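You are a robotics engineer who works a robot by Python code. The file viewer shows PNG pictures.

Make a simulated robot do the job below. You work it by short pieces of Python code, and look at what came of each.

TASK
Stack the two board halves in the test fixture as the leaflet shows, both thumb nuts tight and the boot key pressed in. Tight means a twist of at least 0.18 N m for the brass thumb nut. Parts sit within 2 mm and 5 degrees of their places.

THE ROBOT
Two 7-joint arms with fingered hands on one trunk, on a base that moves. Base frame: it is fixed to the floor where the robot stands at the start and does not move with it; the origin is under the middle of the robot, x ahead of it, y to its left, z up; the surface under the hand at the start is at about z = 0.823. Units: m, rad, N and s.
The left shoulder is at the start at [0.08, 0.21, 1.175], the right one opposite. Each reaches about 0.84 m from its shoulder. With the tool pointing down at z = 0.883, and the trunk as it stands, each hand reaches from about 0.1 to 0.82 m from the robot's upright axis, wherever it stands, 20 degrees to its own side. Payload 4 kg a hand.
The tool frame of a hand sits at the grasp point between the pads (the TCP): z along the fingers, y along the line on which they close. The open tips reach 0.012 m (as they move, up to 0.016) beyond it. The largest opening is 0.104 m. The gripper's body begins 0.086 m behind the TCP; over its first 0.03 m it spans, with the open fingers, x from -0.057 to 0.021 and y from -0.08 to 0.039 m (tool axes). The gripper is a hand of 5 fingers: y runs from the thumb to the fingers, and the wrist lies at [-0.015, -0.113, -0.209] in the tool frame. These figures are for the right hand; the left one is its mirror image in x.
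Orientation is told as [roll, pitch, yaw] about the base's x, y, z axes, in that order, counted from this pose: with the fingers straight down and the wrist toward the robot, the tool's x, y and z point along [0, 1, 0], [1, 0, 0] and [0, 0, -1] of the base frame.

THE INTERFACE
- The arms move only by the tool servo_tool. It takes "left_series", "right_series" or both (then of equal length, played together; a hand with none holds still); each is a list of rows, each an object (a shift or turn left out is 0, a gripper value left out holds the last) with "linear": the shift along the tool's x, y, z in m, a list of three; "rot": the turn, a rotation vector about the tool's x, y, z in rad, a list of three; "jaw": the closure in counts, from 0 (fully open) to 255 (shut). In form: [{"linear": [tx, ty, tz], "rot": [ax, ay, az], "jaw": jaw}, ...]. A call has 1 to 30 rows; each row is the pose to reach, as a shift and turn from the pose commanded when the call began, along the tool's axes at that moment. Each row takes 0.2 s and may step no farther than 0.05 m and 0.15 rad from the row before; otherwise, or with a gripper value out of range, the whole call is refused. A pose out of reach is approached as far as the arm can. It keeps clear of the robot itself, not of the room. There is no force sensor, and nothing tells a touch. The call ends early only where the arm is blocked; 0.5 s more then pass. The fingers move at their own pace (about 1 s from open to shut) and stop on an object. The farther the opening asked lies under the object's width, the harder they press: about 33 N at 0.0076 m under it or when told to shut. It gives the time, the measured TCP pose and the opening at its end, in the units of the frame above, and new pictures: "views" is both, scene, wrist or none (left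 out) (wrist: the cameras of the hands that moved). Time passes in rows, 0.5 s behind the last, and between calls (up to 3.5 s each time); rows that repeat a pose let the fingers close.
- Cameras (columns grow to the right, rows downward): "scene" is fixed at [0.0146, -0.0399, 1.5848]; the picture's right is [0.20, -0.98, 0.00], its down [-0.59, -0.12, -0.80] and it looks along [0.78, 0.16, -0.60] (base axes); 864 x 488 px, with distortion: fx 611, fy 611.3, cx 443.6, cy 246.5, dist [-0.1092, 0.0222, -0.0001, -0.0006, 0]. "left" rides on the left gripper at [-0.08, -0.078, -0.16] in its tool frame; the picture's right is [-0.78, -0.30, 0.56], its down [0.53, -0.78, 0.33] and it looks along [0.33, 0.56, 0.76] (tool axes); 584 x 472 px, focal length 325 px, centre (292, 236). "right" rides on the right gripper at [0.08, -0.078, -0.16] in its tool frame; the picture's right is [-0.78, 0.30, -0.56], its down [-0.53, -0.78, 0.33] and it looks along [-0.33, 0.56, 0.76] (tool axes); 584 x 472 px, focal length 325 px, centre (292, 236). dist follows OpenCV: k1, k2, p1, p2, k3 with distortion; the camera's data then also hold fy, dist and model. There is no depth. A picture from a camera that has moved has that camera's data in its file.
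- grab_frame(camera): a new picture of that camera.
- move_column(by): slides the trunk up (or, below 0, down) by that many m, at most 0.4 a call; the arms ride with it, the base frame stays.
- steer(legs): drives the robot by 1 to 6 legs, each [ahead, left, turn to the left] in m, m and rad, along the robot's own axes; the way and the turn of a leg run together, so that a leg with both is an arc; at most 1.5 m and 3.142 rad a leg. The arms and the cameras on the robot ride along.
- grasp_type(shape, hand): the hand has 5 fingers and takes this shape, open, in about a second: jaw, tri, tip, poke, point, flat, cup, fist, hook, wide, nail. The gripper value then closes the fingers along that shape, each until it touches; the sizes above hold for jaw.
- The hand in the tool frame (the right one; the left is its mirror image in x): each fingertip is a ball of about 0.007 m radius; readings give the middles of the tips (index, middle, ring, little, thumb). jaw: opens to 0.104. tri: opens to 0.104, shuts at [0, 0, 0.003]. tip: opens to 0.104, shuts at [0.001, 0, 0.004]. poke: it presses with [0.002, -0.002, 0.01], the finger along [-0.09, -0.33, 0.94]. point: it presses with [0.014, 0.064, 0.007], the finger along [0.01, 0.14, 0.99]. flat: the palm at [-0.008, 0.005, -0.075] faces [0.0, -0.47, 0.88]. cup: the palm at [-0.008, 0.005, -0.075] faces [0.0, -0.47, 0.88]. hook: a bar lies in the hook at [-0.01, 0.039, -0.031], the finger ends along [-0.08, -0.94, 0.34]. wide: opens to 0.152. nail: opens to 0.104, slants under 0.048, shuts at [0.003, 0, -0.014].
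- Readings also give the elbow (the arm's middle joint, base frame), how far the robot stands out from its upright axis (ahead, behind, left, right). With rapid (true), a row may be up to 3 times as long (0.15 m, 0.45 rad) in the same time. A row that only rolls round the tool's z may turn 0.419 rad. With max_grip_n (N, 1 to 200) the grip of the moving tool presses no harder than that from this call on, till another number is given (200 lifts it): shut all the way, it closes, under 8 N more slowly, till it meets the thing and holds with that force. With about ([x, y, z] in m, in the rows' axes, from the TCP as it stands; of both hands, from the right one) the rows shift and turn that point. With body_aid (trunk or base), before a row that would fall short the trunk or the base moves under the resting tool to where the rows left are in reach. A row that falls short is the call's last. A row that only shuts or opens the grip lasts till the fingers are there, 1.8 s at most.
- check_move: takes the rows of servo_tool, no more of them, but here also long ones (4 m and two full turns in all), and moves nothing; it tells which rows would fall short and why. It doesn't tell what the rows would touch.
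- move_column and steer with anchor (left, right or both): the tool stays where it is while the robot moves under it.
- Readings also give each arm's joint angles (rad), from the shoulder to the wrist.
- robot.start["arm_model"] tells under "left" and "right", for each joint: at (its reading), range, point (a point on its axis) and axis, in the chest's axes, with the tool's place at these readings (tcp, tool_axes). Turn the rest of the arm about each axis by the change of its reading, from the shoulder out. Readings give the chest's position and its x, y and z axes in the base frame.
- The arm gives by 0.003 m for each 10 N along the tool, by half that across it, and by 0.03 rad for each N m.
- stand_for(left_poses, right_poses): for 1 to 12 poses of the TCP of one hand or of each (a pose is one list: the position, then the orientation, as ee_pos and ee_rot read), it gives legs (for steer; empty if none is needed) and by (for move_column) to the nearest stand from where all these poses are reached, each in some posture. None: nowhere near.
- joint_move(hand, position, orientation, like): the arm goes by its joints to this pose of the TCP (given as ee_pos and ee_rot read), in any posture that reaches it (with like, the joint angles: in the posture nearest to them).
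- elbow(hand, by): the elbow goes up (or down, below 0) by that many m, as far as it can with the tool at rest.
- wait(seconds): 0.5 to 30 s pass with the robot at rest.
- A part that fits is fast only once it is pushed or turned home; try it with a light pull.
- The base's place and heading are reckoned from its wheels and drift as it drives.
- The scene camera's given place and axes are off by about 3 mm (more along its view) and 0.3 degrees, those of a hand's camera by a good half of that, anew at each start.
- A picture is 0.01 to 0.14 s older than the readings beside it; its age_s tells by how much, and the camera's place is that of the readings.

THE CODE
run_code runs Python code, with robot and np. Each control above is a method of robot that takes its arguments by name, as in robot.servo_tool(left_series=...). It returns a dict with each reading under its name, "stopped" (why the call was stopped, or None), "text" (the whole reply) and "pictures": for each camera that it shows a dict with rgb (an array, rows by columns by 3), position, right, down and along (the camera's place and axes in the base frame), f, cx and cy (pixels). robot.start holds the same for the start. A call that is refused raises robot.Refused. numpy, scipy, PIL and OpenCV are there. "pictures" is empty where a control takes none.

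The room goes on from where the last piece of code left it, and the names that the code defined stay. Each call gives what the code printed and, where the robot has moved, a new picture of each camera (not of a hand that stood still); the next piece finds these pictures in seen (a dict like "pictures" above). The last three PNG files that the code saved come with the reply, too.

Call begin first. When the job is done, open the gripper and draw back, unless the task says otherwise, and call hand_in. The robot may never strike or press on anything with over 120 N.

Request:
begin()

```text
The code runs in /workdir/runs/start0.
t: 0.0
left_ee_pos: [0.5527, 0.2771, 1.1079]
left_ee_rot: [0.0, 0.001, 0.001]
left_finger_gap: 0.1038
left_shape: jaw
left_fingertips: [[-0.006, 0.0577, 0.0034], [0.0109, 0.0586, 0.0039], [0.028, 0.0596, 0.0009], [0.0437, 0.0581, -0.0188], [-0.0003, -0.059, 0.0019]]
left_joint angles: [0.499, 1.196, -0.361, 1.597, 0.539, -2.016, 0.175]
left_elbow: [0.3175, 0.346, 1.0478]
right_ee_pos: [0.5475, -0.2239, 1.1266]
right_ee_rot: [0.001, 0.001, 0.0]
right_finger_gap: 0.1037
right_shape: jaw
right_fingertips: [[0.0059, 0.0583, 0.0035], [-0.0113, 0.0596, 0.0042], [-0.0284, 0.0595, 0.0], [-0.0435, 0.0574, -0.0193], [-0.0007, -0.0588, 0.002]]
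right_joint angles: [0.487, 1.306, -0.52, 1.607, 0.668, -2.016, 0.398]
right_elbow: [0.3264, -0.3506, 1.0765]
trunk travel left (down, up): [-0.55, 0.29]
robot x, y, heading: [0.0021, 0.0006, 0.001]
stands out: [0.627, 0.27, 0.412, 0.424]
chest position: [0.0033, 0.0006, 1.1746]
chest axes: [[1.0, 0.0, -0.0031], [0.0, 1.0, -0.0001], [0.0031, 0.0001, 1.0]]
at 0 s; pictures: scene, right, left
```

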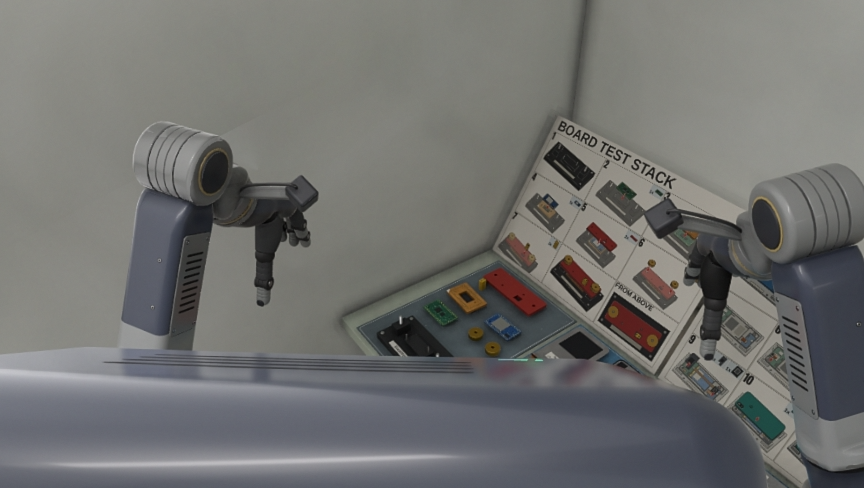

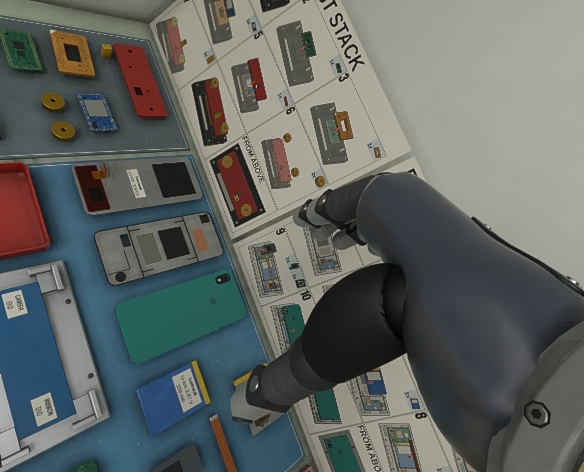

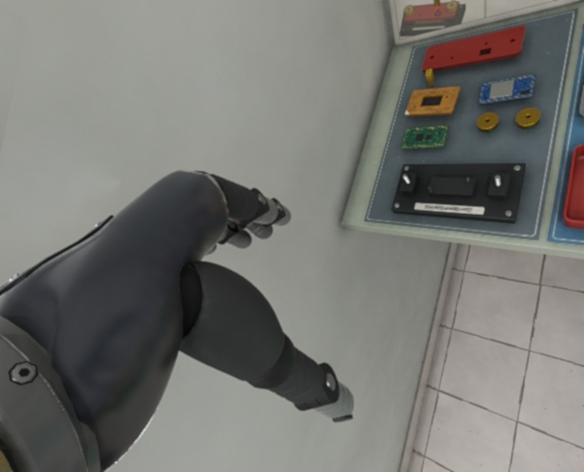

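```python
import cv2, json
from PIL import Image
print(robot.start.keys())
for k,v in robot.start['pictures'].items():
    print(k,{a:(b if a!='rgb' else b.shape) for a,b in v.items()})
print(robot.start['arm_model'])
im=robot.start['pictures']['scene']['rgb']
c=im[100:400,480:760]
Image.fromarray(cv2.resize(c,None,fx=4,fy=4,interpolation=cv2.INTER_CUBIC)).save('a.png')
c=im[250:380,330:600]
Image.fromarray(cv2.resize(c,None,fx=4,fy=4,interpolation=cv2.INTER_CUBIC)).save('b.png')
```

```text
dict_keys(['stopped', 'text', 't', 'left_ee_pos', 'left_ee_rot', 'left_finger_gap', 'left_shape', 'left_fingertips', 'left_joint angles', 'left_elbow', 'right_ee_pos', 'right_ee_rot', 'right_finger_gap', 'right_shape', 'right_fingertips', 'right_joint angles', 'right_elbow', 'trunk travel left (down, up)', 'robot x, y, heading', 'stands out', 'chest position', 'chest axes', 'pictures', 'arm_model'])
scene {'position': array([ 0.0146, -0.0399,  1.5848]), 'right': array([ 0.1999, -0.9798,  0.    ]), 'down': array([-0.5907, -0.1205, -0.7979]), 'along': array([ 0.7818,  0.1595, -0.6028]), 'f': 611.0, 'cx': 443.6, 'cy': 246.5, 'fy': 611.3, 'dist': array([-1.092e-01,  2.220e-02, -1.000e-04, -6.000e-04,  0.000e+00]), 'model': 'radial', 'age_s': 0.064, 'rgb': (488, 864, 3)}
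right {'position': array([ 0.4705, -0.1433,  1.2859]), 'right': array([ 0.2968, -0.7766,  0.5558]), 'down': array([-0.7774, -0.5344, -0.3315]), 'along': array([ 0.5545, -0.3337, -0.7623]), 'f': 324.8, 'cx': 292.0, 'cy': 236.0, 'age_s': 0.021, 'rgb': (472, 584, 3)}
left {'position': array([0.4737, 0.1957, 1.2678]), 'right': array([-0.2964, -0.7758, -0.557 ]), 'down': array([-0.7772,  0.5349, -0.3315]), 'along': array([ 0.5551,  0.3346, -0.7615]), 'f': 324.8, 'cx': 292.0, 'cy': 236.0, 'age_s': 0.034, 'rgb': (472, 584, 3)}
{'left': {'at': [0.49969, 1.1959, -0.36059, 1.5961, 0.53966, -2.01586, 0.17453], 'range': [[-1.8675, 1.8675], [-1.15192, 2.16421], [-2.56563, 2.56563], [0.03491, 2.56563], [-2.86234, 2.86234], [-2.00713, 2.00713], [-3.00197, 3.00197]], 'point': [[0.0761, 0.2099, 0.0704], [0.0763, 0.2099, 0.0004], [0.1499, 0.25, -0.0324], [0.3124, 0.3466, -0.1262], [0.3386, 0.3227, -0.0347], [0.4296, 0.2907, 0.145], [0.472, 0.2907, 0.0893]], 'axis': [[-0.0031, -0.0001, 1.0], [0.4792, -0.8777, 0.0014], [-0.8179, -0.4459, 0.3636], [0.336, -0.8831, -0.3274], [-0.4462, 0.1569, -0.8811], [-0.1381, -0.9848, -0.1054], [-0.606, -0.0002, 0.7955]], 'slides': [False, False, False, False, False, False, False], 'tcp': [0.5442, 0.2757, -0.0636], 'tool_axes': [[-0.0001, 1.0, 0.0002], [1.0, 0.0001, 0.0052], [0.0052, 0.0002, -1.0]]}, 'right': {'at': [0.48747, 1.30551, -0.52063, 1.60658, 0.66829, -2.01655, 0.39776], 'range': [[-1.8675, 1.8675], [-1.15192, 2.16421], [-2.56563, 2.56563], [0.03491, 2.56563], [-2.86234, 2.86234], [-2.00713, 2.00713], [-3.00197, 3.00197]], 'point': [[0.0761, -0.2101, 0.0703], [0.0763, -0.2101, 0.0003], [0.1531, -0.2508, -0.023], [0.3237, -0.3524, -0.0943], [0.3448, -0.3101, -0.0084], [0.4265, -0.2389, 0.1644], [0.4689, -0.2388, 0.1088]], 'axis': [[0.0031, 0.0001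, -1.0], [-0.4684, -0.8835, -0.0015], [0.8534, -0.452, -0.2596], [-0.2926, -0.8276, 0.4791], [0.4005, 0.3489, 0.8473], [0.3084, -0.922, 0.2339], [0.6059, 0.0008, -0.7955]], 'slides': [False, False, False, False, False, False, False], 'tcp': [0.5411, -0.2237, -0.0442], 'tool_axes': [[-0.0003, 1.0, 0.0008], [1.0, 0.0003, 0.0052], [0.0052, 0.0008, -1.0]]}}
at 0 s; pictures: a.png, b.png
```

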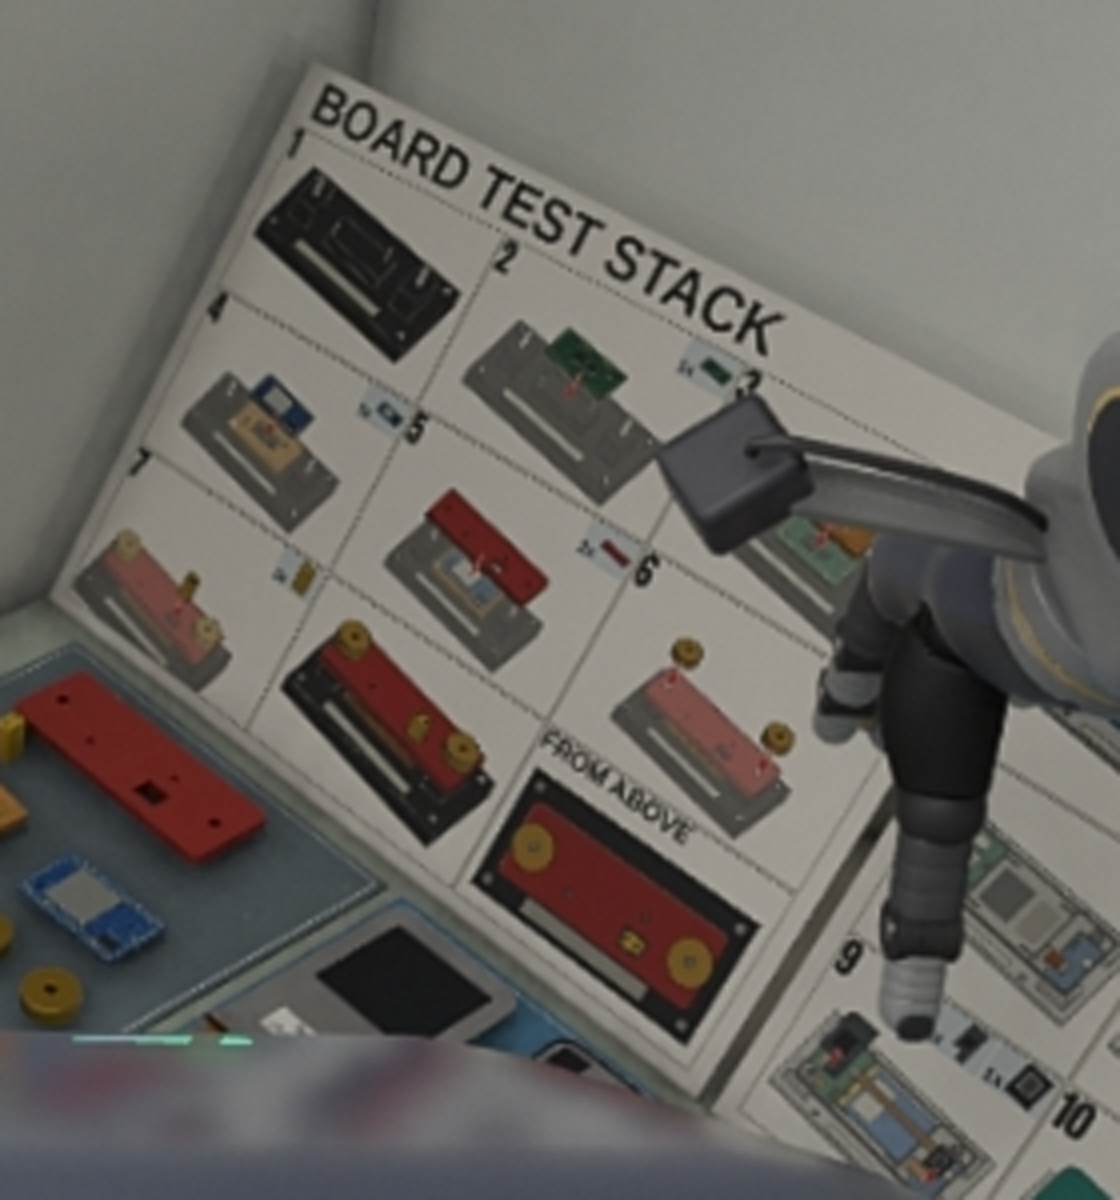

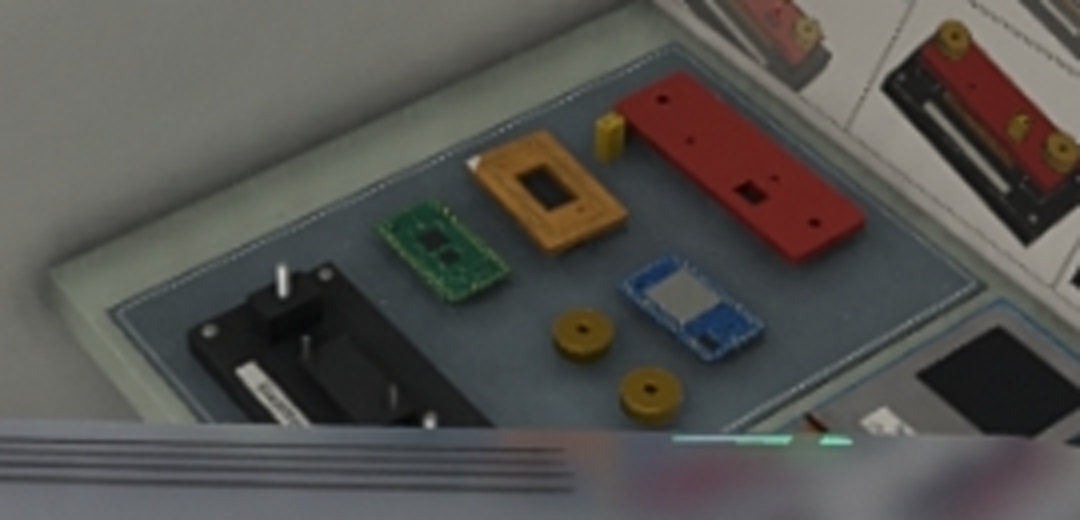

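```python
from scipy.spatial.transform import Rotation as Rot
import time
R0=np.array([[0,1,0],[1,0,0],[0,0,-1]],float).T
def rpy2R(r): return Rot.from_euler('xyz',r).as_matrix()@R0
def R2rpy(R): return Rot.from_matrix(R@R0.T).as_euler('xyz')
def ray(p,u,v):
    f=p['f'];fy=p.get('fy',f)
    if 'dist' in p:
        K=np.array([[f,0,p['cx']],[0,fy,p['cy']],[0,0,1]])
        x,y=cv2.undistortPoints(np.array([[[u,v]]],float),K,np.array(p['dist']))[0,0]
    else: x=(u-p['cx'])/f;y=(v-p['cy'])/fy
    d=np.array(p['along'])+x*np.array(p['right'])+y*np.array(p['down'])
    return np.array(p['position']),d/np.linalg.norm(d)
def onz(p,u,v,z):
    o,d=ray(p,u,v);return o+d*(z-o[2])/d[2]
def proj(p,X):
    X=np.atleast_2d(X)-np.array(p['position'])
    x=X@p['right']/(X@p['along']);y=X@p['down']/(X@p['along'])
    if 'dist' in p:
        k1,k2,p1,p2,k3=p['dist'];r2=x*x+y*y;s=1+k1*r2+k2*r2*r2+k3*r2**3
        x,y=x*s+2*p1*x*y+p2*(r2+2*x*x),y*s+p1*(r2+2*y*y)+2*p2*x*y
    return np.stack([p['cx']+p['f']*x,p['cy']+p.get('fy',p['f'])*y],1)
def tri(obs):
    A=np.zeros((3,3));b=np.zeros(3)
    for p,u,v in obs:
        o,d=ray(p,u,v);M=np.eye(3)-np.outer(d,d);A+=M;b+=M@o
    X=np.linalg.solve(A,b)
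    return X,[np.round(proj(p,X)[0]-[u,v],2) for p,u,v in obs]
np.set_printoptions(precision=4,suppress=True,linewidth=150)
S=robot.start['pictures']
for n,(u,v) in dict(nutA=(476,332),nutB=(493,347),green=(441,312),orange=(466,297),blue=(503,327),red=(515,291),key=(482,285),studL=(400,318)).items():
    print(n,onz(S['scene'],u,v,0.826))
for n,(u,v) in dict(nutA=(487,120),nutB=(528,116),green=(425,137),orange=(432,101),blue=(507,90),red=(473,49),f1=(395,206),f2=(508,213),f3=(517,169),f4=(400,168),t1=(340,226),t2=(395,46),t3=(583,255)).items():
    print(n,onz(S['left'],u,v,0.826))
print(tri([(S['scene'],476,332),(S['left'],487,120),(S['right'],53,101)]))
print(tri([(S['scene'],493,347),(S['left'],528,116),(S['right'],63,130)]))
for n,(u,v) in dict(tl=(557,116),bl=(493,249),br=(655,374)).items():
    print(n,ray(S['scene'],u,v), onz(S['scene'],u,v,0.823))
```

```text
nutA [0.768  0.0562 0.826 ]
nutB [0.7383 0.0222 0.826 ]
green [0.8056 0.1263 0.826 ]
orange [0.8545 0.089  0.826 ]
blue [0.7895 0.0116 0.826 ]
red [0.8895 0.0014 0.826 ]
key [0.8943 0.065  0.826 ]
studL [0.7755 0.1949 0.826 ]
nutA [0.7696 0.0501 0.826 ]
nutB [0.739  0.0151 0.826 ]
green [0.8071 0.123  0.826 ]
orange [0.8575 0.0821 0.826 ]
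blue [0.7926 0.0069 0.826 ]
red [ 0.8936 -0.0077  0.826 ]
f1 [0.7331 0.2148 0.826 ]
f2 [0.6383 0.1083 0.826 ]
f3 [0.6826 0.0675 0.826 ]
f4 [0.7855 0.1779 0.826 ]
t1 [0.7574 0.3035 0.826 ]
t2 [1.0173 0.0625 0.826 ]
t3 [0.558  0.0821 0.826 ]
(array([0.7573, 0.0551, 0.839 ]), [array([-0.14, -0.98]), array([1.13, 1.92]), array([ 1.19, -0.52])])
(array([0.7274, 0.0216, 0.8398]), [array([-0.17, -1.04]), array([1.1, 2. ]), array([ 1.23, -0.37])])
tl (array([ 0.0146, -0.0399,  1.5848]), array([ 0.9101,  0.0018, -0.4144])) [ 1.6878 -0.0365  0.823 ]
bl (array([ 0.0146, -0.0399,  1.5848]), array([ 0.793 ,  0.0795, -0.6041])) [1.0146 0.0603 0.823 ]
br (array([ 0.0146, -0.0399,  1.5848]), array([ 0.6721, -0.1956, -0.7142])) [ 0.7314 -0.2486  0.823 ]
at 0 s; pictures: none, as the robot has not moved
```

```python
print(tri([(S['scene'],493,249),(S['left'],395,46),(S['right'],150,25)]))
print(tri([(S['scene'],655,374),(S['right'],232,240)]))
print('corner',tri([(S['scene'],342,317),(S['left'],340,226)]))
print('6',tri([(S['scene'],641,243),(S['right'],290,109)]))
print('3',tri([(S['scene'],667,196),(S['right'],343,77)]))
print(onz(S['right'],412,152,1.0))
# floor/wall line
for u,v in [(452,245),(432,360),(410,470)]:
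    print(onz(S['left'],u,v,0.0), onz(S['left'],u-7,v,0.08))
for k in ['left','right']:
    Image.fromarray(cv2.resize(S[k]['rgb'],None,fx=2.5,fy=2.5,interpolation=cv2.INTER_CUBIC)).save(k+'.png')
```

```text
(array([1.0149, 0.062 , 0.8247]), [array([-0.76, -0.88]), array([1.12, 0.93]), array([ 0.85, -0.03])])
(array([ 0.7317, -0.2484,  0.8227]), [array([-0.14, -0.04]), array([0.11, 0.06])])
corner (array([0.7655, 0.3041, 0.8156]), [array([-1.28,  0.39]), array([ 0.68, -1.3 ])])
6 (array([ 0.895 , -0.2042,  0.9682]), [array([-0.62, -1.31]), array([-0.17,  1.68])])
3 (array([ 0.8864, -0.2263,  1.0688]), [array([-0.53, -0.01]), array([0.54, 0.35])])
[ 0.9954 -0.436   1.    ]
[0.9439 0.156  0.    ] [0.9266 0.1773 0.08  ]
[ 0.6205  0.4254 -0.    ] [0.6195 0.431  0.08  ]
[0.3551 0.6575 0.    ] [0.3678 0.6494 0.08  ]
at 0 s; pictures: left.png, right.png
```

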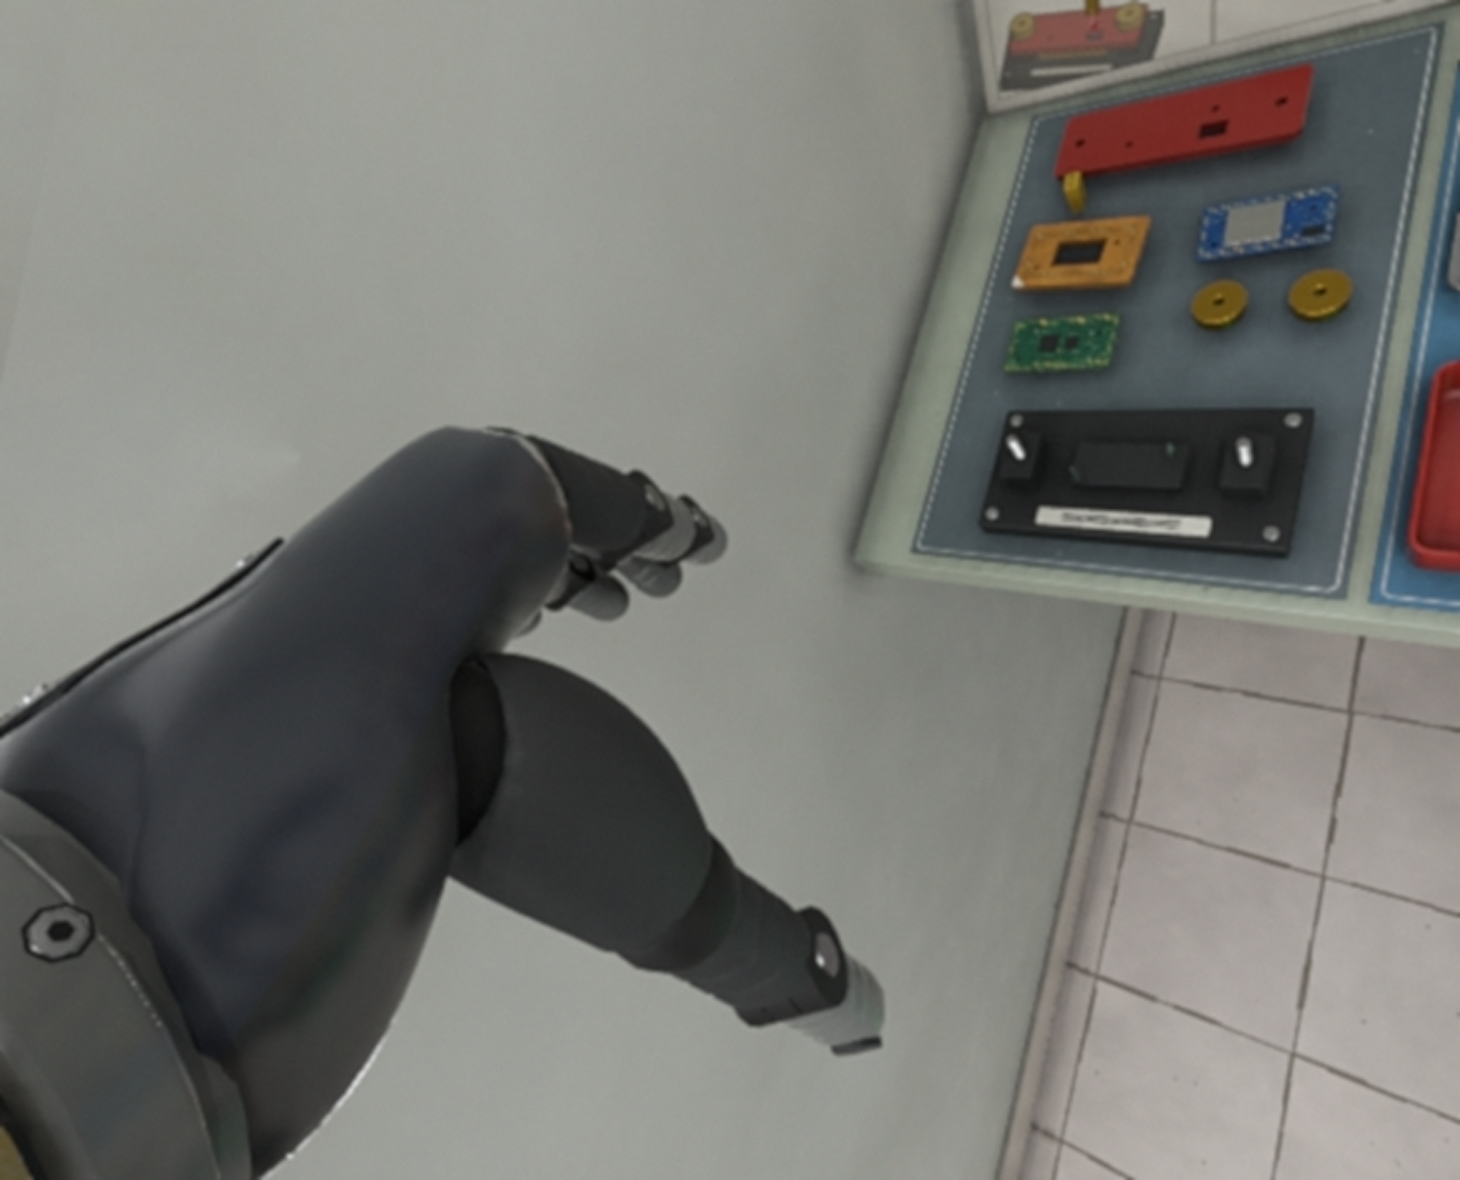

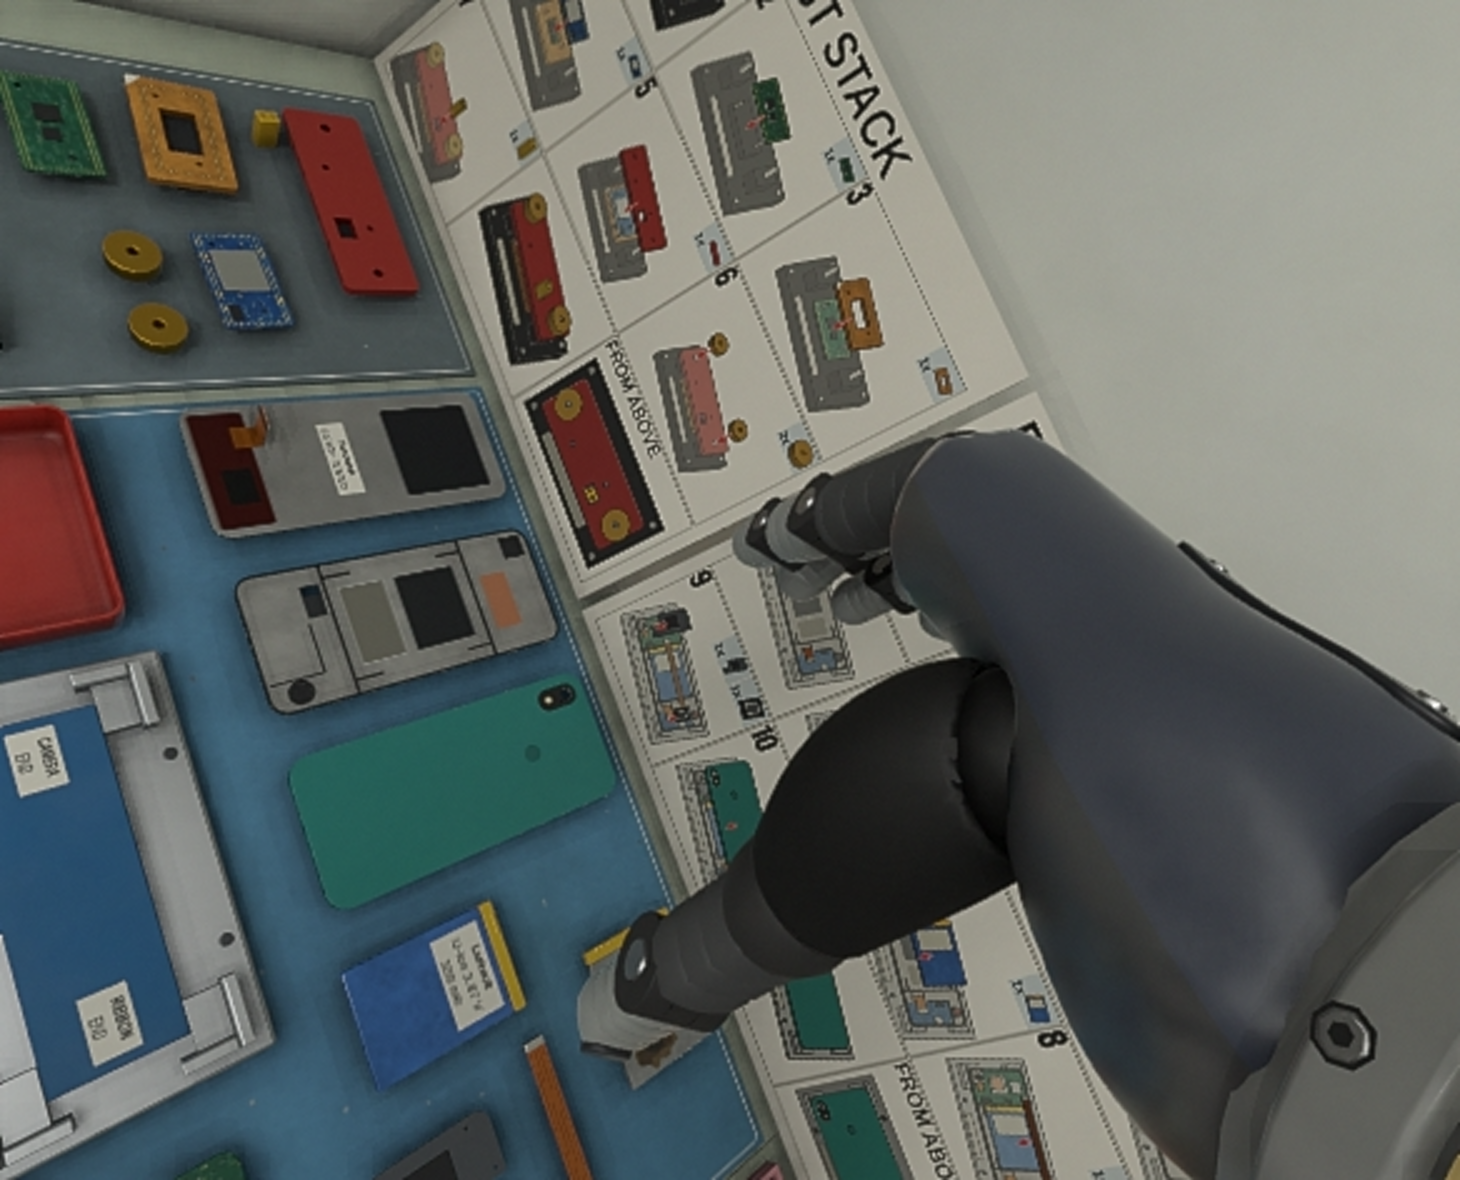

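```python
from scipy.optimize import least_squares
AM=robot.start['arm_model']
def fk(hand,q):
    m=AM[hand];R=np.eye(3);t=np.zeros(3);pts=[];axs=[]
    for i in range(7):
        p=np.array(m['point'][i]);a=np.array(m['axis'][i]);a=a/np.linalg.norm(a)
        pts.append(R@p+t);axs.append(R@a)
        Ri=Rot.from_rotvec(a*(q[i]-m['at'][i])).as_matrix()
        t=R@(p-Ri@p)+t;R=R@Ri
    return R@np.array(m['tcp'])+t,R@np.array(m['tool_axes']).T,np.array(pts),np.array(axs)
def ik(hand,P,Rt,q0,qref=None):
    rg=np.array(AM[hand]['range']);qref=q0 if qref is None else qref
    def f(q):
        p,R,_,_=fk(hand,q)
        return np.r_[(p-P)*10,Rot.from_matrix(R@Rt.T).as_rotvec()*2,(q-qref)*0.01]
    r=least_squares(f,np.clip(q0,rg[:,0]+.03,rg[:,1]-.03),bounds=(rg[:,0]+.02,rg[:,1]-.02))
    return r.x,np.linalg.norm(r.fun[:6])
TH=np.radians(-42.4)
def Rz(a): return Rot.from_euler('z',a).as_matrix()
def test(hand,stand,tgt,yaw,zc=1.175,q0=None):
    # all in table frame (u,w)
    Rc=Rz(np.radians(stand[2]));c=np.array([stand[0],stand[1],zc])
    P=Rc.T@(np.array(tgt)-c);Rt=Rc.T@Rz(np.radians(yaw))@R0
    q,e=ik(hand,P,Rt,np.array(AM[hand]['at']) if q0 is None else q0)
    _,_,pts,_=fk(hand,q);pts=pts@Rc.T+c
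    return q,e,pts[3],pts[5]
for stand in [(0.05,0.22,0),(0.05,0.22,20),(0.05,0.25,35)]:
    print(stand)
    for hand,tgt,yaws in [('left',(0.657,0.6,0.83),[0,20]),('left',(0.43,0.58,0.85),[0]),('left',(0.435,0.635,0.86),[-10,30,60,90]),('right',(0.435,0.635,0.86),[20,60,100,140]),('right',(0.657,0.6,0.83),[0])]:
        for y in yaws:
            q,e,el,wr=test(hand,stand,tgt,y)
            print(' ',hand,tgt,y,np.round(q,2),round(e,3),np.round(el,2),np.round(wr,2))
```

```text
(0.05, 0.22, 0)
  left (0.657, 0.6, 0.83) 0 [ 0.66  0.72 -0.42  1.18  0.45 -1.22 -0.26] 0.0 [0.27 0.55 0.94] [0.54 0.62 1.04]
  left (0.657, 0.6, 0.83) 20 [ 0.62  0.69 -0.47  1.25  0.18 -1.24  0.2 ] 0.0 [0.27 0.54 0.93] [0.55 0.58 1.04]
  left (0.43, 0.58, 0.85) 0 [ 0.83  0.11 -0.13  2.05  0.41 -1.64 -0.57] 0.0 [0.13 0.44 0.87] [0.32 0.6  1.06]
  left (0.435, 0.635, 0.86) -10 [ 1.    0.32 -0.14  1.85  0.59 -1.75 -0.79] 0.0 [0.17 0.49 0.88] [0.33 0.67 1.07]
  left (0.435, 0.635, 0.86) 30 [ 0.82  0.16 -0.16  2.04  0.1  -1.56 -0.1 ] 0.0 [0.14 0.45 0.88] [0.33 0.59 1.07]
  left (0.435, 0.635, 0.86) 60 [ 0.71  0.18 -0.29  2.02 -0.32 -1.65  0.52] 0.0 [0.15 0.46 0.88] [0.37 0.54 1.07]
  left (0.435, 0.635, 0.86) 90 [ 0.67  0.33 -0.43  1.86 -0.53 -1.94  1.07] 0.0 [0.18 0.49 0.89] [0.42 0.52 1.07]
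  right (0.435, 0.635, 0.86) 20 [-1.2   1.37 -0.86  0.05  0.28 -1.    1.1 ] 0.134 [0.25 0.28 1.1 ] [0.33 0.56 1.07]
  right (0.435, 0.635, 0.86) 60 [-1.03  1.31 -0.69  0.21  0.57 -0.83  0.16] 0.001 [0.28 0.25 1.08] [0.39 0.53 1.07]
  right (0.435, 0.635, 0.86) 100 [-0.98  1.36 -0.34  0.05  0.86 -0.9  -0.95] 0.207 [0.29 0.25 1.09] [0.45 0.5  1.07]
  right (0.435, 0.635, 0.86) 140 [-0.95  1.37 -0.23  0.05  0.89 -1.15 -1.62] 0.678 [0.3  0.24 1.1 ] [0.47 0.49 1.07]
  right (0.657, 0.6, 0.83) 0 [-0.9   1.3  -0.79  0.05  0.12 -0.74  1.26] 0.92 [0.32 0.22 1.08] [0.48 0.47 1.03]
(0.05, 0.22, 20)
  left (0.657, 0.6, 0.83) 0 [ 0.17  0.96 -0.49  0.78  0.52 -1.04 -0.21] 0.0 [0.25 0.57 0.99] [0.54 0.62 1.04]
  left (0.657, 0.6, 0.83) 20 [ 0.14  0.94 -0.57  0.85  0.26 -1.07  0.31] 0.0 [0.25 0.56 0.98] [0.55 0.58 1.04]
  left (0.43, 0.58, 0.85) 0 [ 0.6   0.31 -0.51  1.85  0.39 -1.51 -0.31] 0.0 [0.09 0.51 0.88] [0.32 0.6  1.06]
  left (0.435, 0.635, 0.86) -10 [ 0.68  0.48 -0.45  1.67  0.62 -1.57 -0.58] 0.0 [0.11 0.55 0.9 ] [0.33 0.67 1.07]
  left (0.435, 0.635, 0.86) 30 [ 0.57  0.37 -0.53  1.83  0.09 -1.51  0.18] 0.0 [0.1  0.52 0.89] [0.33 0.59 1.07]
  left (0.435, 0.635, 0.86) 60 [ 0.47  0.44 -0.64  1.78 -0.23 -1.7   0.8 ] 0.0 [0.12 0.53 0.9 ] [0.37 0.54 1.07]
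  left (0.435, 0.635, 0.86) 90 [ 0.33  0.59 -0.66  1.58 -0.33 -1.98  1.33] 0.0 [0.16 0.55 0.92] [0.42 0.52 1.07]
  right (0.435, 0.635, 0.86) 20 [-0.73  1.18 -0.9   0.6   0.21 -1.35  1.25] 0.0 [0.34 0.28 1.05] [0.33 0.58 1.07]
  right (0.435, 0.635, 0.86) 60 [-0.51  1.07 -0.85  0.85  0.45 -1.1   0.47] 0.0 [0.37 0.23 1.02] [0.39 0.53 1.07]
  right (0.435, 0.635, 0.86) 100 [-0.52  1.13 -0.61  0.6   0.9  -1.09 -0.62] 0.0 [0.37 0.24 1.03] [0.47 0.53 1.07]
  right (0.435, 0.635, 0.86) 140 [-0.65  1.37 -0.27  0.05  0.93 -1.29 -1.56] 0.224 [0.36 0.29 1.1 ] [0.51 0.55 1.07]
  right (0.657, 0.6, 0.83) 0 [-0.61  1.32 -0.85  0.05  0.2  -0.93  1.26] 0.399 [0.37 0.28 1.09] [0.52 0.53 1.04]
(0.05, 0.25, 35)
  left (0.657, 0.6, 0.83) 0 [-0.28  1.2  -0.43  0.3   0.57 -0.85 -0.27] 0.0 [0.25 0.56 1.05] [0.54 0.62 1.04]
  left (0.657, 0.6, 0.83) 20 [-0.3   1.16 -0.57  0.4   0.32 -0.89  0.33] 0.0 [0.25 0.56 1.04] [0.55 0.58 1.04]
  left (0.43, 0.58, 0.85) 0 [ 0.32  0.49 -0.72  1.69  0.42 -1.41 -0.09] 0.0 [0.06 0.58 0.9 ] [0.32 0.6  1.06]
  left (0.435, 0.635, 0.86) -10 [ 0.36  0.61 -0.61  1.53  0.65 -1.44 -0.41] 0.0 [0.07 0.6  0.92] [0.33 0.67 1.07]
  left (0.435, 0.635, 0.86) 30 [ 0.28  0.55 -0.72  1.66  0.12 -1.47  0.42] 0.0 [0.07 0.59 0.91] [0.33 0.59 1.07]
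  left (0.435, 0.635, 0.86) 60 [ 0.13  0.63 -0.77  1.57 -0.13 -1.7   1.  ] 0.0 [0.11 0.59 0.92] [0.37 0.54 1.07]
  left (0.435, 0.635, 0.86) 90 [-0.05  0.76 -0.71  1.35 -0.19 -1.96  1.49] 0.0 [0.15 0.58 0.95] [0.42 0.52 1.07]
  right (0.435, 0.635, 0.86) 20 [-0.28  0.96 -0.93  1.14  0.1  -1.63  1.3 ] 0.0 [0.4  0.3  0.99] [0.33 0.58 1.07]
  right (0.435, 0.635, 0.86) 60 [-0.06  0.86 -0.92  1.32  0.34 -1.3   0.56] 0.0 [0.41 0.25 0.97] [0.39 0.53 1.07]
  right (0.435, 0.635, 0.86) 100 [-0.03  0.89 -0.77  1.16  0.84 -1.23 -0.39] 0.0 [0.42 0.24 0.98] [0.47 0.53 1.07]
  right (0.435, 0.635, 0.86) 140 [-0.2   1.07 -0.52  0.68  1.08 -1.5  -1.29] 0.0 [0.42 0.3  1.02] [0.53 0.57 1.07]
  right (0.657, 0.6, 0.83) 0 [-0.19  1.17 -0.86  0.47  0.16 -1.26  1.27] 0.0 [0.43 0.31 1.05] [0.54 0.58 1.04]
at 0 s; pictures: none, as the robot has not moved
```

```python
RT=Rz(-TH)   # base -> table frame (u,w,z)
last=robot.start
def camT(p):
    q=dict(p)
    for k in ['position','right','down','along']: q[k]=RT@np.array(p[k])
    return q
def pose(h,r=None):
    r=last if r is None else r
    return RT@np.array(r[h+'_ee_pos']),RT@rpy2R(r[h+'_ee_rot'])
def ori(yaw=0,pitch=0,roll=0):
    # yaw about z; pitch about the hand's left axis (+ = fingers toward the robot); roll about ahead axis
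    return Rz(np.radians(yaw))@Rot.from_euler('xy',np.radians([roll,pitch])).as_matrix()@R0
def ypr(R):
    a=Rot.from_matrix(R@R0.T).as_euler('xyz');return np.degrees(a[::-1])
def status(h):
    P,R=pose(h)
    print(h,'P',P,'ypr',np.round(ypr(R),2),'gap',last[h+'_finger_gap'],'elbow',np.round(RT@np.array(last[h+'_elbow']),3),'q',np.round(last[h+'_joint angles'],2),'t',last['t'],'stopped',last['stopped'])
def mkrows(P0,R0_,wps,step=0.03,rstep=0.12):
    rows=[];Pa,Ra=P0,R0_
    for (P,R) in wps:
        rv=Rot.from_matrix(Ra.T@R).as_rotvec()
        n=max(1,int(np.ceil(np.linalg.norm(P-Pa)/step-1e-9)),int(np.ceil(np.linalg.norm(rv)/rstep-1e-9)))
        for i in range(1,n+1):
            Pi=Pa+(P-Pa)*i/n;Ri=Ra@Rot.from_rotvec(rv*i/n).as_matrix()
            rows.append({'linear':[float(x) for x in R0_.T@(Pi-P0)],'rot':[float(x) for x in Rot.from_matrix(R0_.T@Ri).as_rotvec()]})
        Pa,Ra=P,R
    return rows
def servo(h,rows,**kw):
    global last
    last=robot.servo_tool(**{h+'_series':rows},**kw)
    if last['stopped']: print('STOPPED',last['stopped'])
    return last
def go(h,P=None,R=None,jaw=None,step=0.03,rstep=0.12,via=[],**kw):
    P0,R0_=pose(h)
    P=P0 if P is None else np.array(P,float);R=R0_ if R is None else R
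    rows=mkrows(P0,R0_,[(np.array(a,float),b) for a,b in via]+[(P,R)],step,rstep)
    assert len(rows)<=30,len(rows)
    if jaw is not None:
        for r in rows: r['jaw']=int(jaw)
    return servo(h,rows,**kw)
def chk(h,P,R,via=[]):
    P0,R0_=pose(h)
    rows=mkrows(P0,R0_,[(np.array(a,float),b) for a,b in via]+[(np.array(P,float),R)],0.05,0.15)
    return robot.check_move(**{h+'_series':rows})['text']
def snap(c):
    return camT(robot.grab_frame(camera=c)['pictures'][c])
def show(im,name='a.png',s=2,box=None):
    if isinstance(im,dict): im=im['rgb']
    if box: im=im[max(0,box[1]):box[3],max(0,box[0]):box[2]]
    Image.fromarray(cv2.resize(im,None,fx=s,fy=s,interpolation=cv2.INTER_CUBIC)).save(name)
status('left');status('right')
Pt=RT@np.array([0.47,0.12,1.02])
print(chk('left',Pt,ori(42.4-20)))
go('left',Pt,ori(42.4-20))
status('left');print(last['stands out'])
```

```text
left P [0.2213 0.5773 1.1079] ypr [42.46  0.06 -0.  ] gap 0.1038 elbow [0.001 0.47  1.048] q [ 0.5   1.2  -0.36  1.6   0.54 -2.02  0.18] t 0.0 stopped None
right P [0.5553 0.2038 1.1266] ypr [42.4   0.06  0.06] gap 0.1037 elbow [ 0.477 -0.039  1.076] q [ 0.49  1.31 -0.52  1.61  0.67 -2.02  0.4 ] t 0.0 stopped None
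every row is in reach
left fingertips at the last pose, as now bent (base frame): [[0.52, 0.093, 1.017], [0.526, 0.109, 1.016], [0.533, 0.125, 1.02], [0.535, 0.14, 1.039], [0.412, 0.139, 1.018]]
left P [0.2653 0.4016 1.0217] ypr [22.23  0.17  0.06] gap 0.1038 elbow [-0.046  0.468  1.027] q [ 0.62  1.09 -0.93  2.    0.86 -1.78  0.54] t 1.9 stopped None
[0.625, 0.27, 0.447, 0.424]
at 2 s; pictures: scene, left
```

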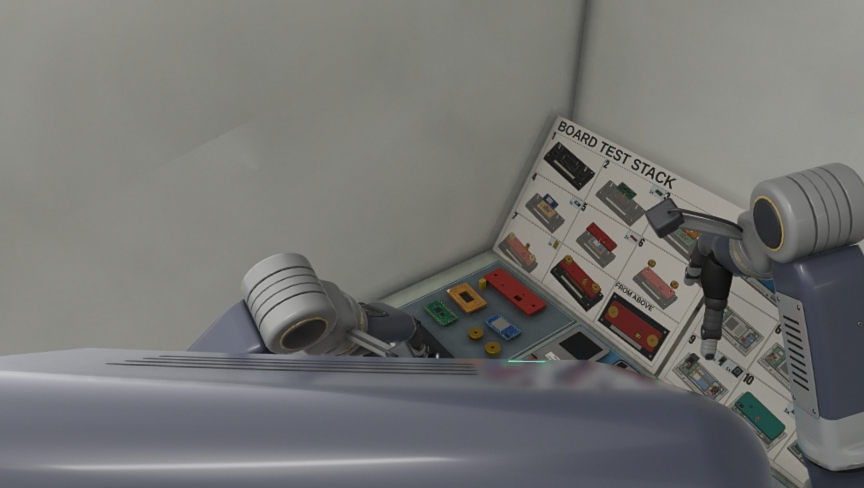

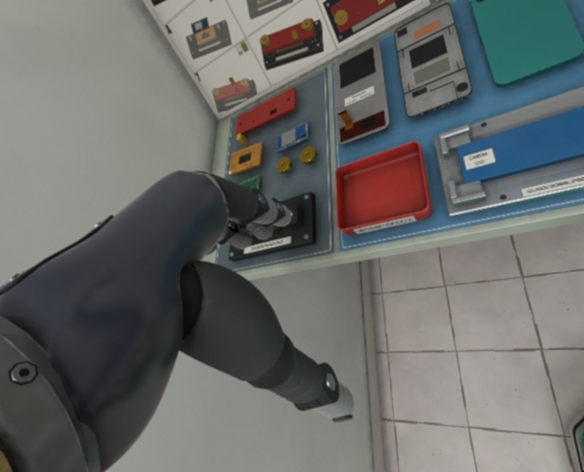

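```python
p=camT(seen['left'])
for z in [0.05,0.15,0.3]: print(onz(p,573,430,z))
print([onz(p,u,v,0.0) for u,v in [(372,265),(378,360),(386,465)]])
print([onz(p,u,v,0.08) for u,v in [(360,265),(365,360),(370,465)]])
last=robot.elbow(hand='left',by=-0.09)
status('left');print(last['stands out'])
```

```text
[0.1079 0.2374 0.05  ]
[0.1183 0.2429 0.15  ]
[0.1339 0.251  0.3   ]
[array([0.6161, 0.723 , 0.    ]), array([0.2685, 0.7286, 0.    ]), array([-0.0402,  0.7292,  0.    ])]
[array([0.597 , 0.7404, 0.08  ]), array([0.2657, 0.7444, 0.08  ]), array([-0.0291,  0.7497,  0.08  ])]
left P [0.2663 0.4012 1.0206] ypr [22.23  0.17 -0.06] gap 0.1038 elbow [0.013 0.403 0.97 ] q [ 0.33  0.86 -0.56  2.    0.56 -2.    0.28] t 3.0 stopped None
[0.625, 0.27, 0.354, 0.424]
at 3 s; pictures: scene
```

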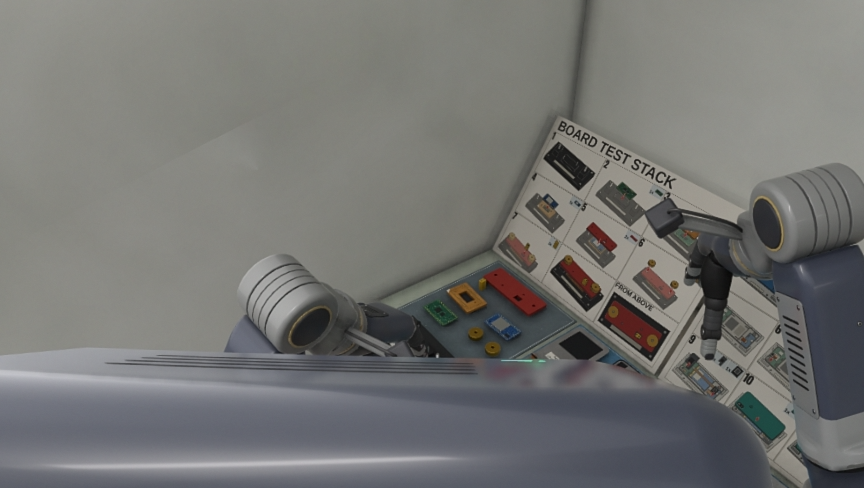

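```python
last=robot.steer(legs=[[0,0,float(np.radians(-24.4))],[0.131,0.21,0]])
print(last['text'])
status('left');status('right')
L=snap('left');Rr=snap('right');show(L,'a.png',2);show(Rr,'b.png',2)
```

```text
t: 6.6
left_ee_pos: [0.6757, 0.0428, 1.021]
left_ee_rot: [0.001, 0.002, -0.79]
left_finger_gap: 0.1038
left_shape: jaw
left_fingertips: [[-0.006, 0.0577, 0.0034], [0.0109, 0.0586, 0.0039], [0.028, 0.0596, 0.0009], [0.0437, 0.0581, -0.0188], [-0.0003, -0.059, 0.0019]]
left_joint angles: [0.337, 0.867, -0.56, 1.997, 0.564, -1.997, 0.284]
left_elbow: [0.5864, 0.2795, 0.9677]
right_ee_pos: [0.6033, -0.3003, 1.1267]
right_ee_rot: [0.0, 0.001, -0.439]
right_finger_gap: 0.1037
right_shape: jaw
right_fingertips: [[0.0059, 0.0583, 0.0035], [-0.0113, 0.0596, 0.0042], [-0.0284, 0.0595, 0.0], [-0.0435, 0.0574, -0.0193], [-0.0007, -0.0588, 0.002]]
right_joint angles: [0.487, 1.306, -0.522, 1.606, 0.668, -2.016, 0.398]
right_elbow: [0.349, -0.3217, 1.0784]
trunk travel left (down, up): [-0.55, 0.29]
robot x, y, heading: [0.2036, 0.1374, -0.44]
stands out: [0.624, 0.27, 0.355, 0.424]
chest position: [0.2072, 0.1331, 1.1752]
chest axes: [[0.9045, -0.4264, -0.0028], [0.4264, 0.9045, 0.0003], [0.0024, -0.0015, 1.0]]
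left P [0.4701 0.4872 1.021 ] ypr [-2.86  0.11  0.06] gap 0.1038 elbow [0.245 0.602 0.968] q [ 0.34  0.87 -0.56  2.    0.56 -2.    0.28] t 6.6 stopped None
right P [0.648  0.185  1.1267] ypr [17.25  0.06 -0.  ] gap 0.1037 elbow [ 0.475 -0.002  1.078] q [ 0.49  1.31 -0.52  1.61  0.67 -2.02  0.4 ] t 6.6 stopped None
at 7 s; pictures: scene, right, left, a.png, b.png
```

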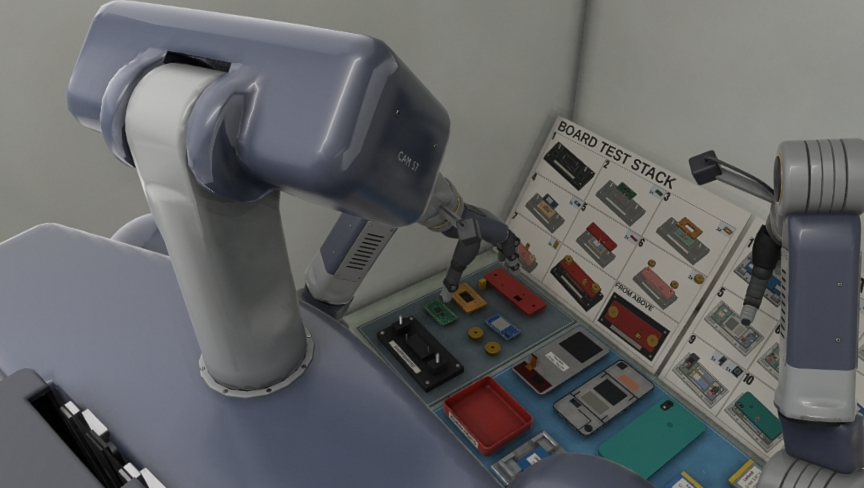

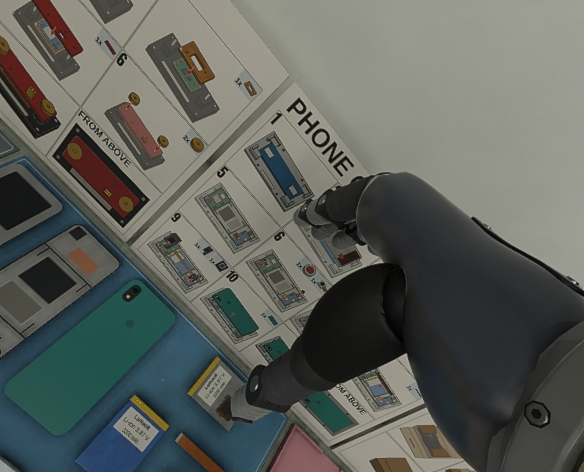

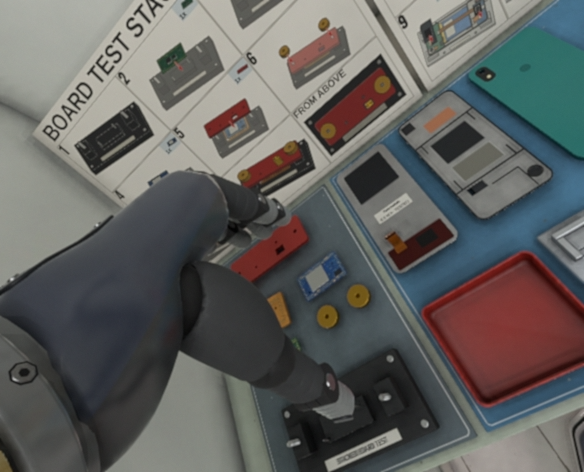

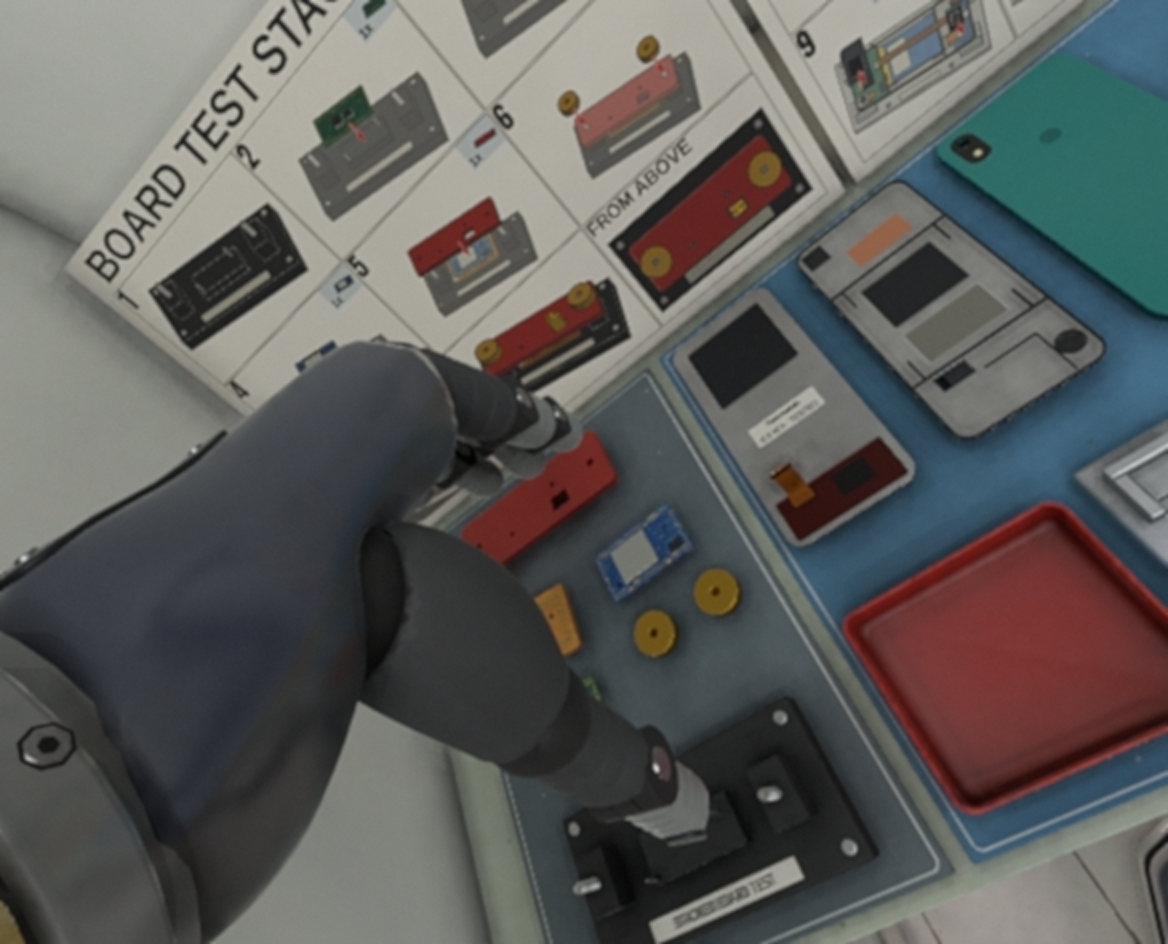

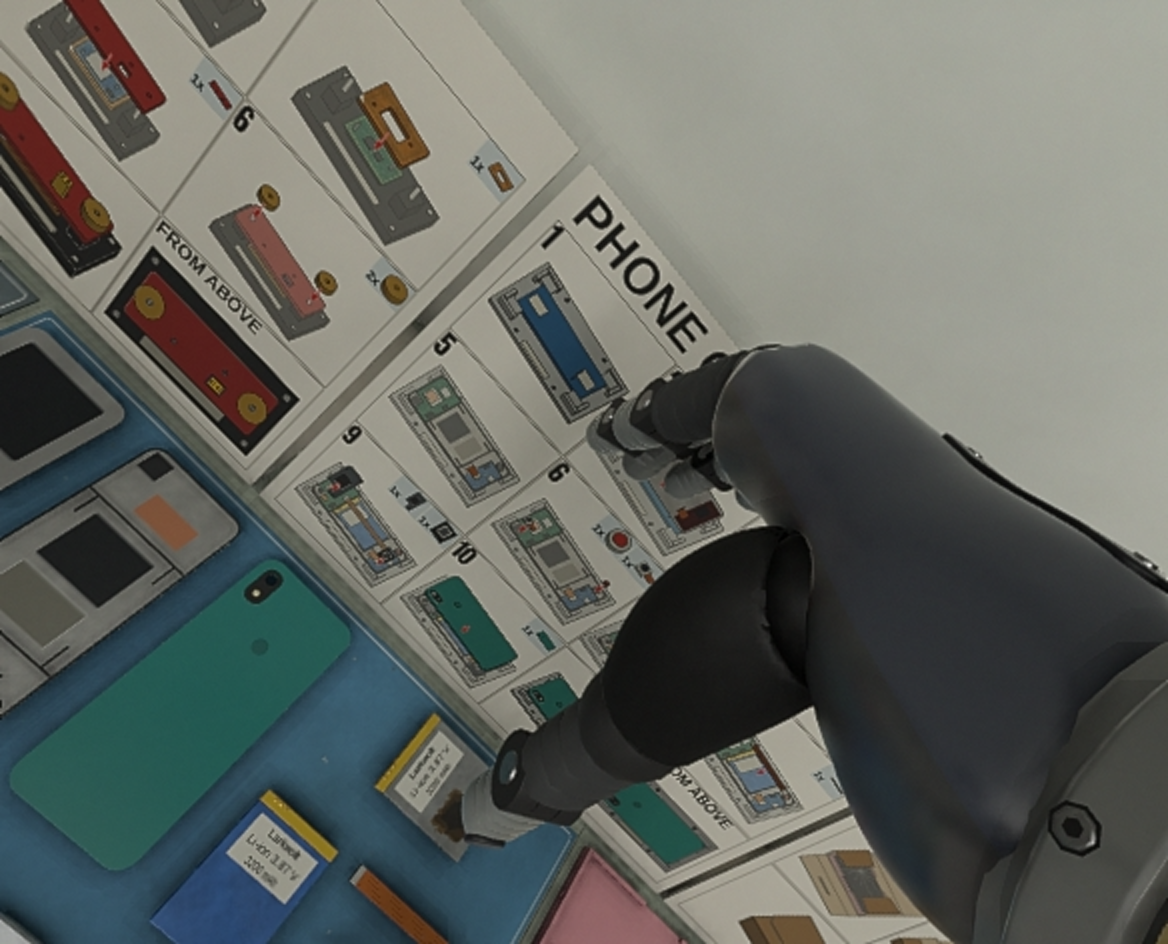

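```python
def camtool(h,pic,r):
    P,R=pose(h,r)
    return R.T@(pic['position']-P),R.T@np.stack([pic['right'],pic['down'],pic['along']],1)
CT={h:camtool(h,camT(robot.start['pictures'][h]),robot.start) for h in ['left','right']}
print(CT)
def lookpose(h,target,dist,R,px=(292,236)):
    c,Rc=CT[h];d=Rc@np.array([(px[0]-292)/324.8,(px[1]-236)/324.8,1]);d/=np.linalg.norm(d)
    return np.array(target)-R@(c+d*dist)
def handpts(h,P,R):
    s=1 if h=='right' else -1
    pts=[[x*s,y,z] for x in (-0.058,0.024) for y in (-0.068,0.074) for z in (0.011,-0.06)]
    pts+=[[x*s,y,-0.12] for x in (-0.058,0.024) for y in (-0.085,0.04)]
    pts+=[[(0.08+a)*s,-0.078+b,-0.16+c] for a in (-.025,.025) for b in (-.025,.025) for c in (-.025,.025)]
    pts+=[[(-0.015+a)*s,-0.113+b,-0.209+c] for a in (-.06,.06) for b in (-.06,.05) for c in (-.06,.04)]
    return np.array(pts)@R.T+P
def clear(h,P,R):
    X=handpts(h,P,R)
    return dict(leaf=round(float(np.min((0.708+(X[:,2]-0.825)*0.405-X[:,0])*0.927)),3),wall=round(float(np.min(0.742-X[:,1])),3),table=round(float(np.min(X[:,2]-0.825)),3))
def leafpt(w,z): return np.array([0.708+(z-0.825)*0.405,w,z])
go('left',[0.36,0.60,0.97],ori(5));status('left')
for tgt in [leafpt(0.38,1.02),leafpt(0.52,1.02),leafpt(0.62,0.96)]:
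    R=ori(30,-15);P=lookpose('right',tgt,0.25,R,(200,170))
    print(P,clear('right',P,R),chk('right',P,R)[:300])
```

```text
{'left': (array([-0.0813, -0.0792, -0.1598]), array([[-0.7755,  0.5357,  0.334 ],
       [-0.2966, -0.7763,  0.5562],
       [ 0.5573,  0.3323,  0.7609]])), 'right': (array([ 0.0808, -0.0772, -0.1591]), array([[-0.776 , -0.5347, -0.3345],
       [ 0.2962, -0.7771,  0.5553],
       [-0.5569,  0.3317,  0.7614]]))}
left P [0.3618 0.5985 0.9657] ypr [ 4.93 -0.06 -0.34] gap 0.1038 elbow [0.063 0.645 0.942] q [ 1.24  0.71 -0.97  2.25  0.84 -1.8   0.16] t 8.4 stopped None
[0.7575 0.2714 1.042 ] {'leaf': -0.048, 'wall': 0.413, 'table': 0.189} every row is in reach
right fingertips at the last pose, as now bent (base frame): [[0.798, -0.316, 1.056], [0.796, -0.333, 1.055], [0.791, -0.349, 1.059], [0.781, -0.362, 1.077], [0.686, -0.297, 1.026]]
[0.7575 0.4114 1.042 ] {'leaf': -0.048, 'wall': 0.273, 'table': 0.189} every row is in reach
right fingertips at the last pose, as now bent (base frame): [[0.893, -0.212, 1.056], [0.89, -0.229, 1.055], [0.885, -0.246, 1.059], [0.876, -0.259, 1.077], [0.781, -0.194, 1.026]]
[0.7332 0.5114 0.982 ] {'leaf': -0.048, 'wall': 0.173, 'table': 0.129} every row is in reach
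right fingertips at the last pose, as now bent (base frame): [[0.942, -0.122, 0.996], [0.94, -0.139, 0.995], [0.935, -0.155, 0.999], [0.925, -0.169, 1.017], [0.83, -0.104, 0.966]]
at 8 s; pictures: scene, left
```

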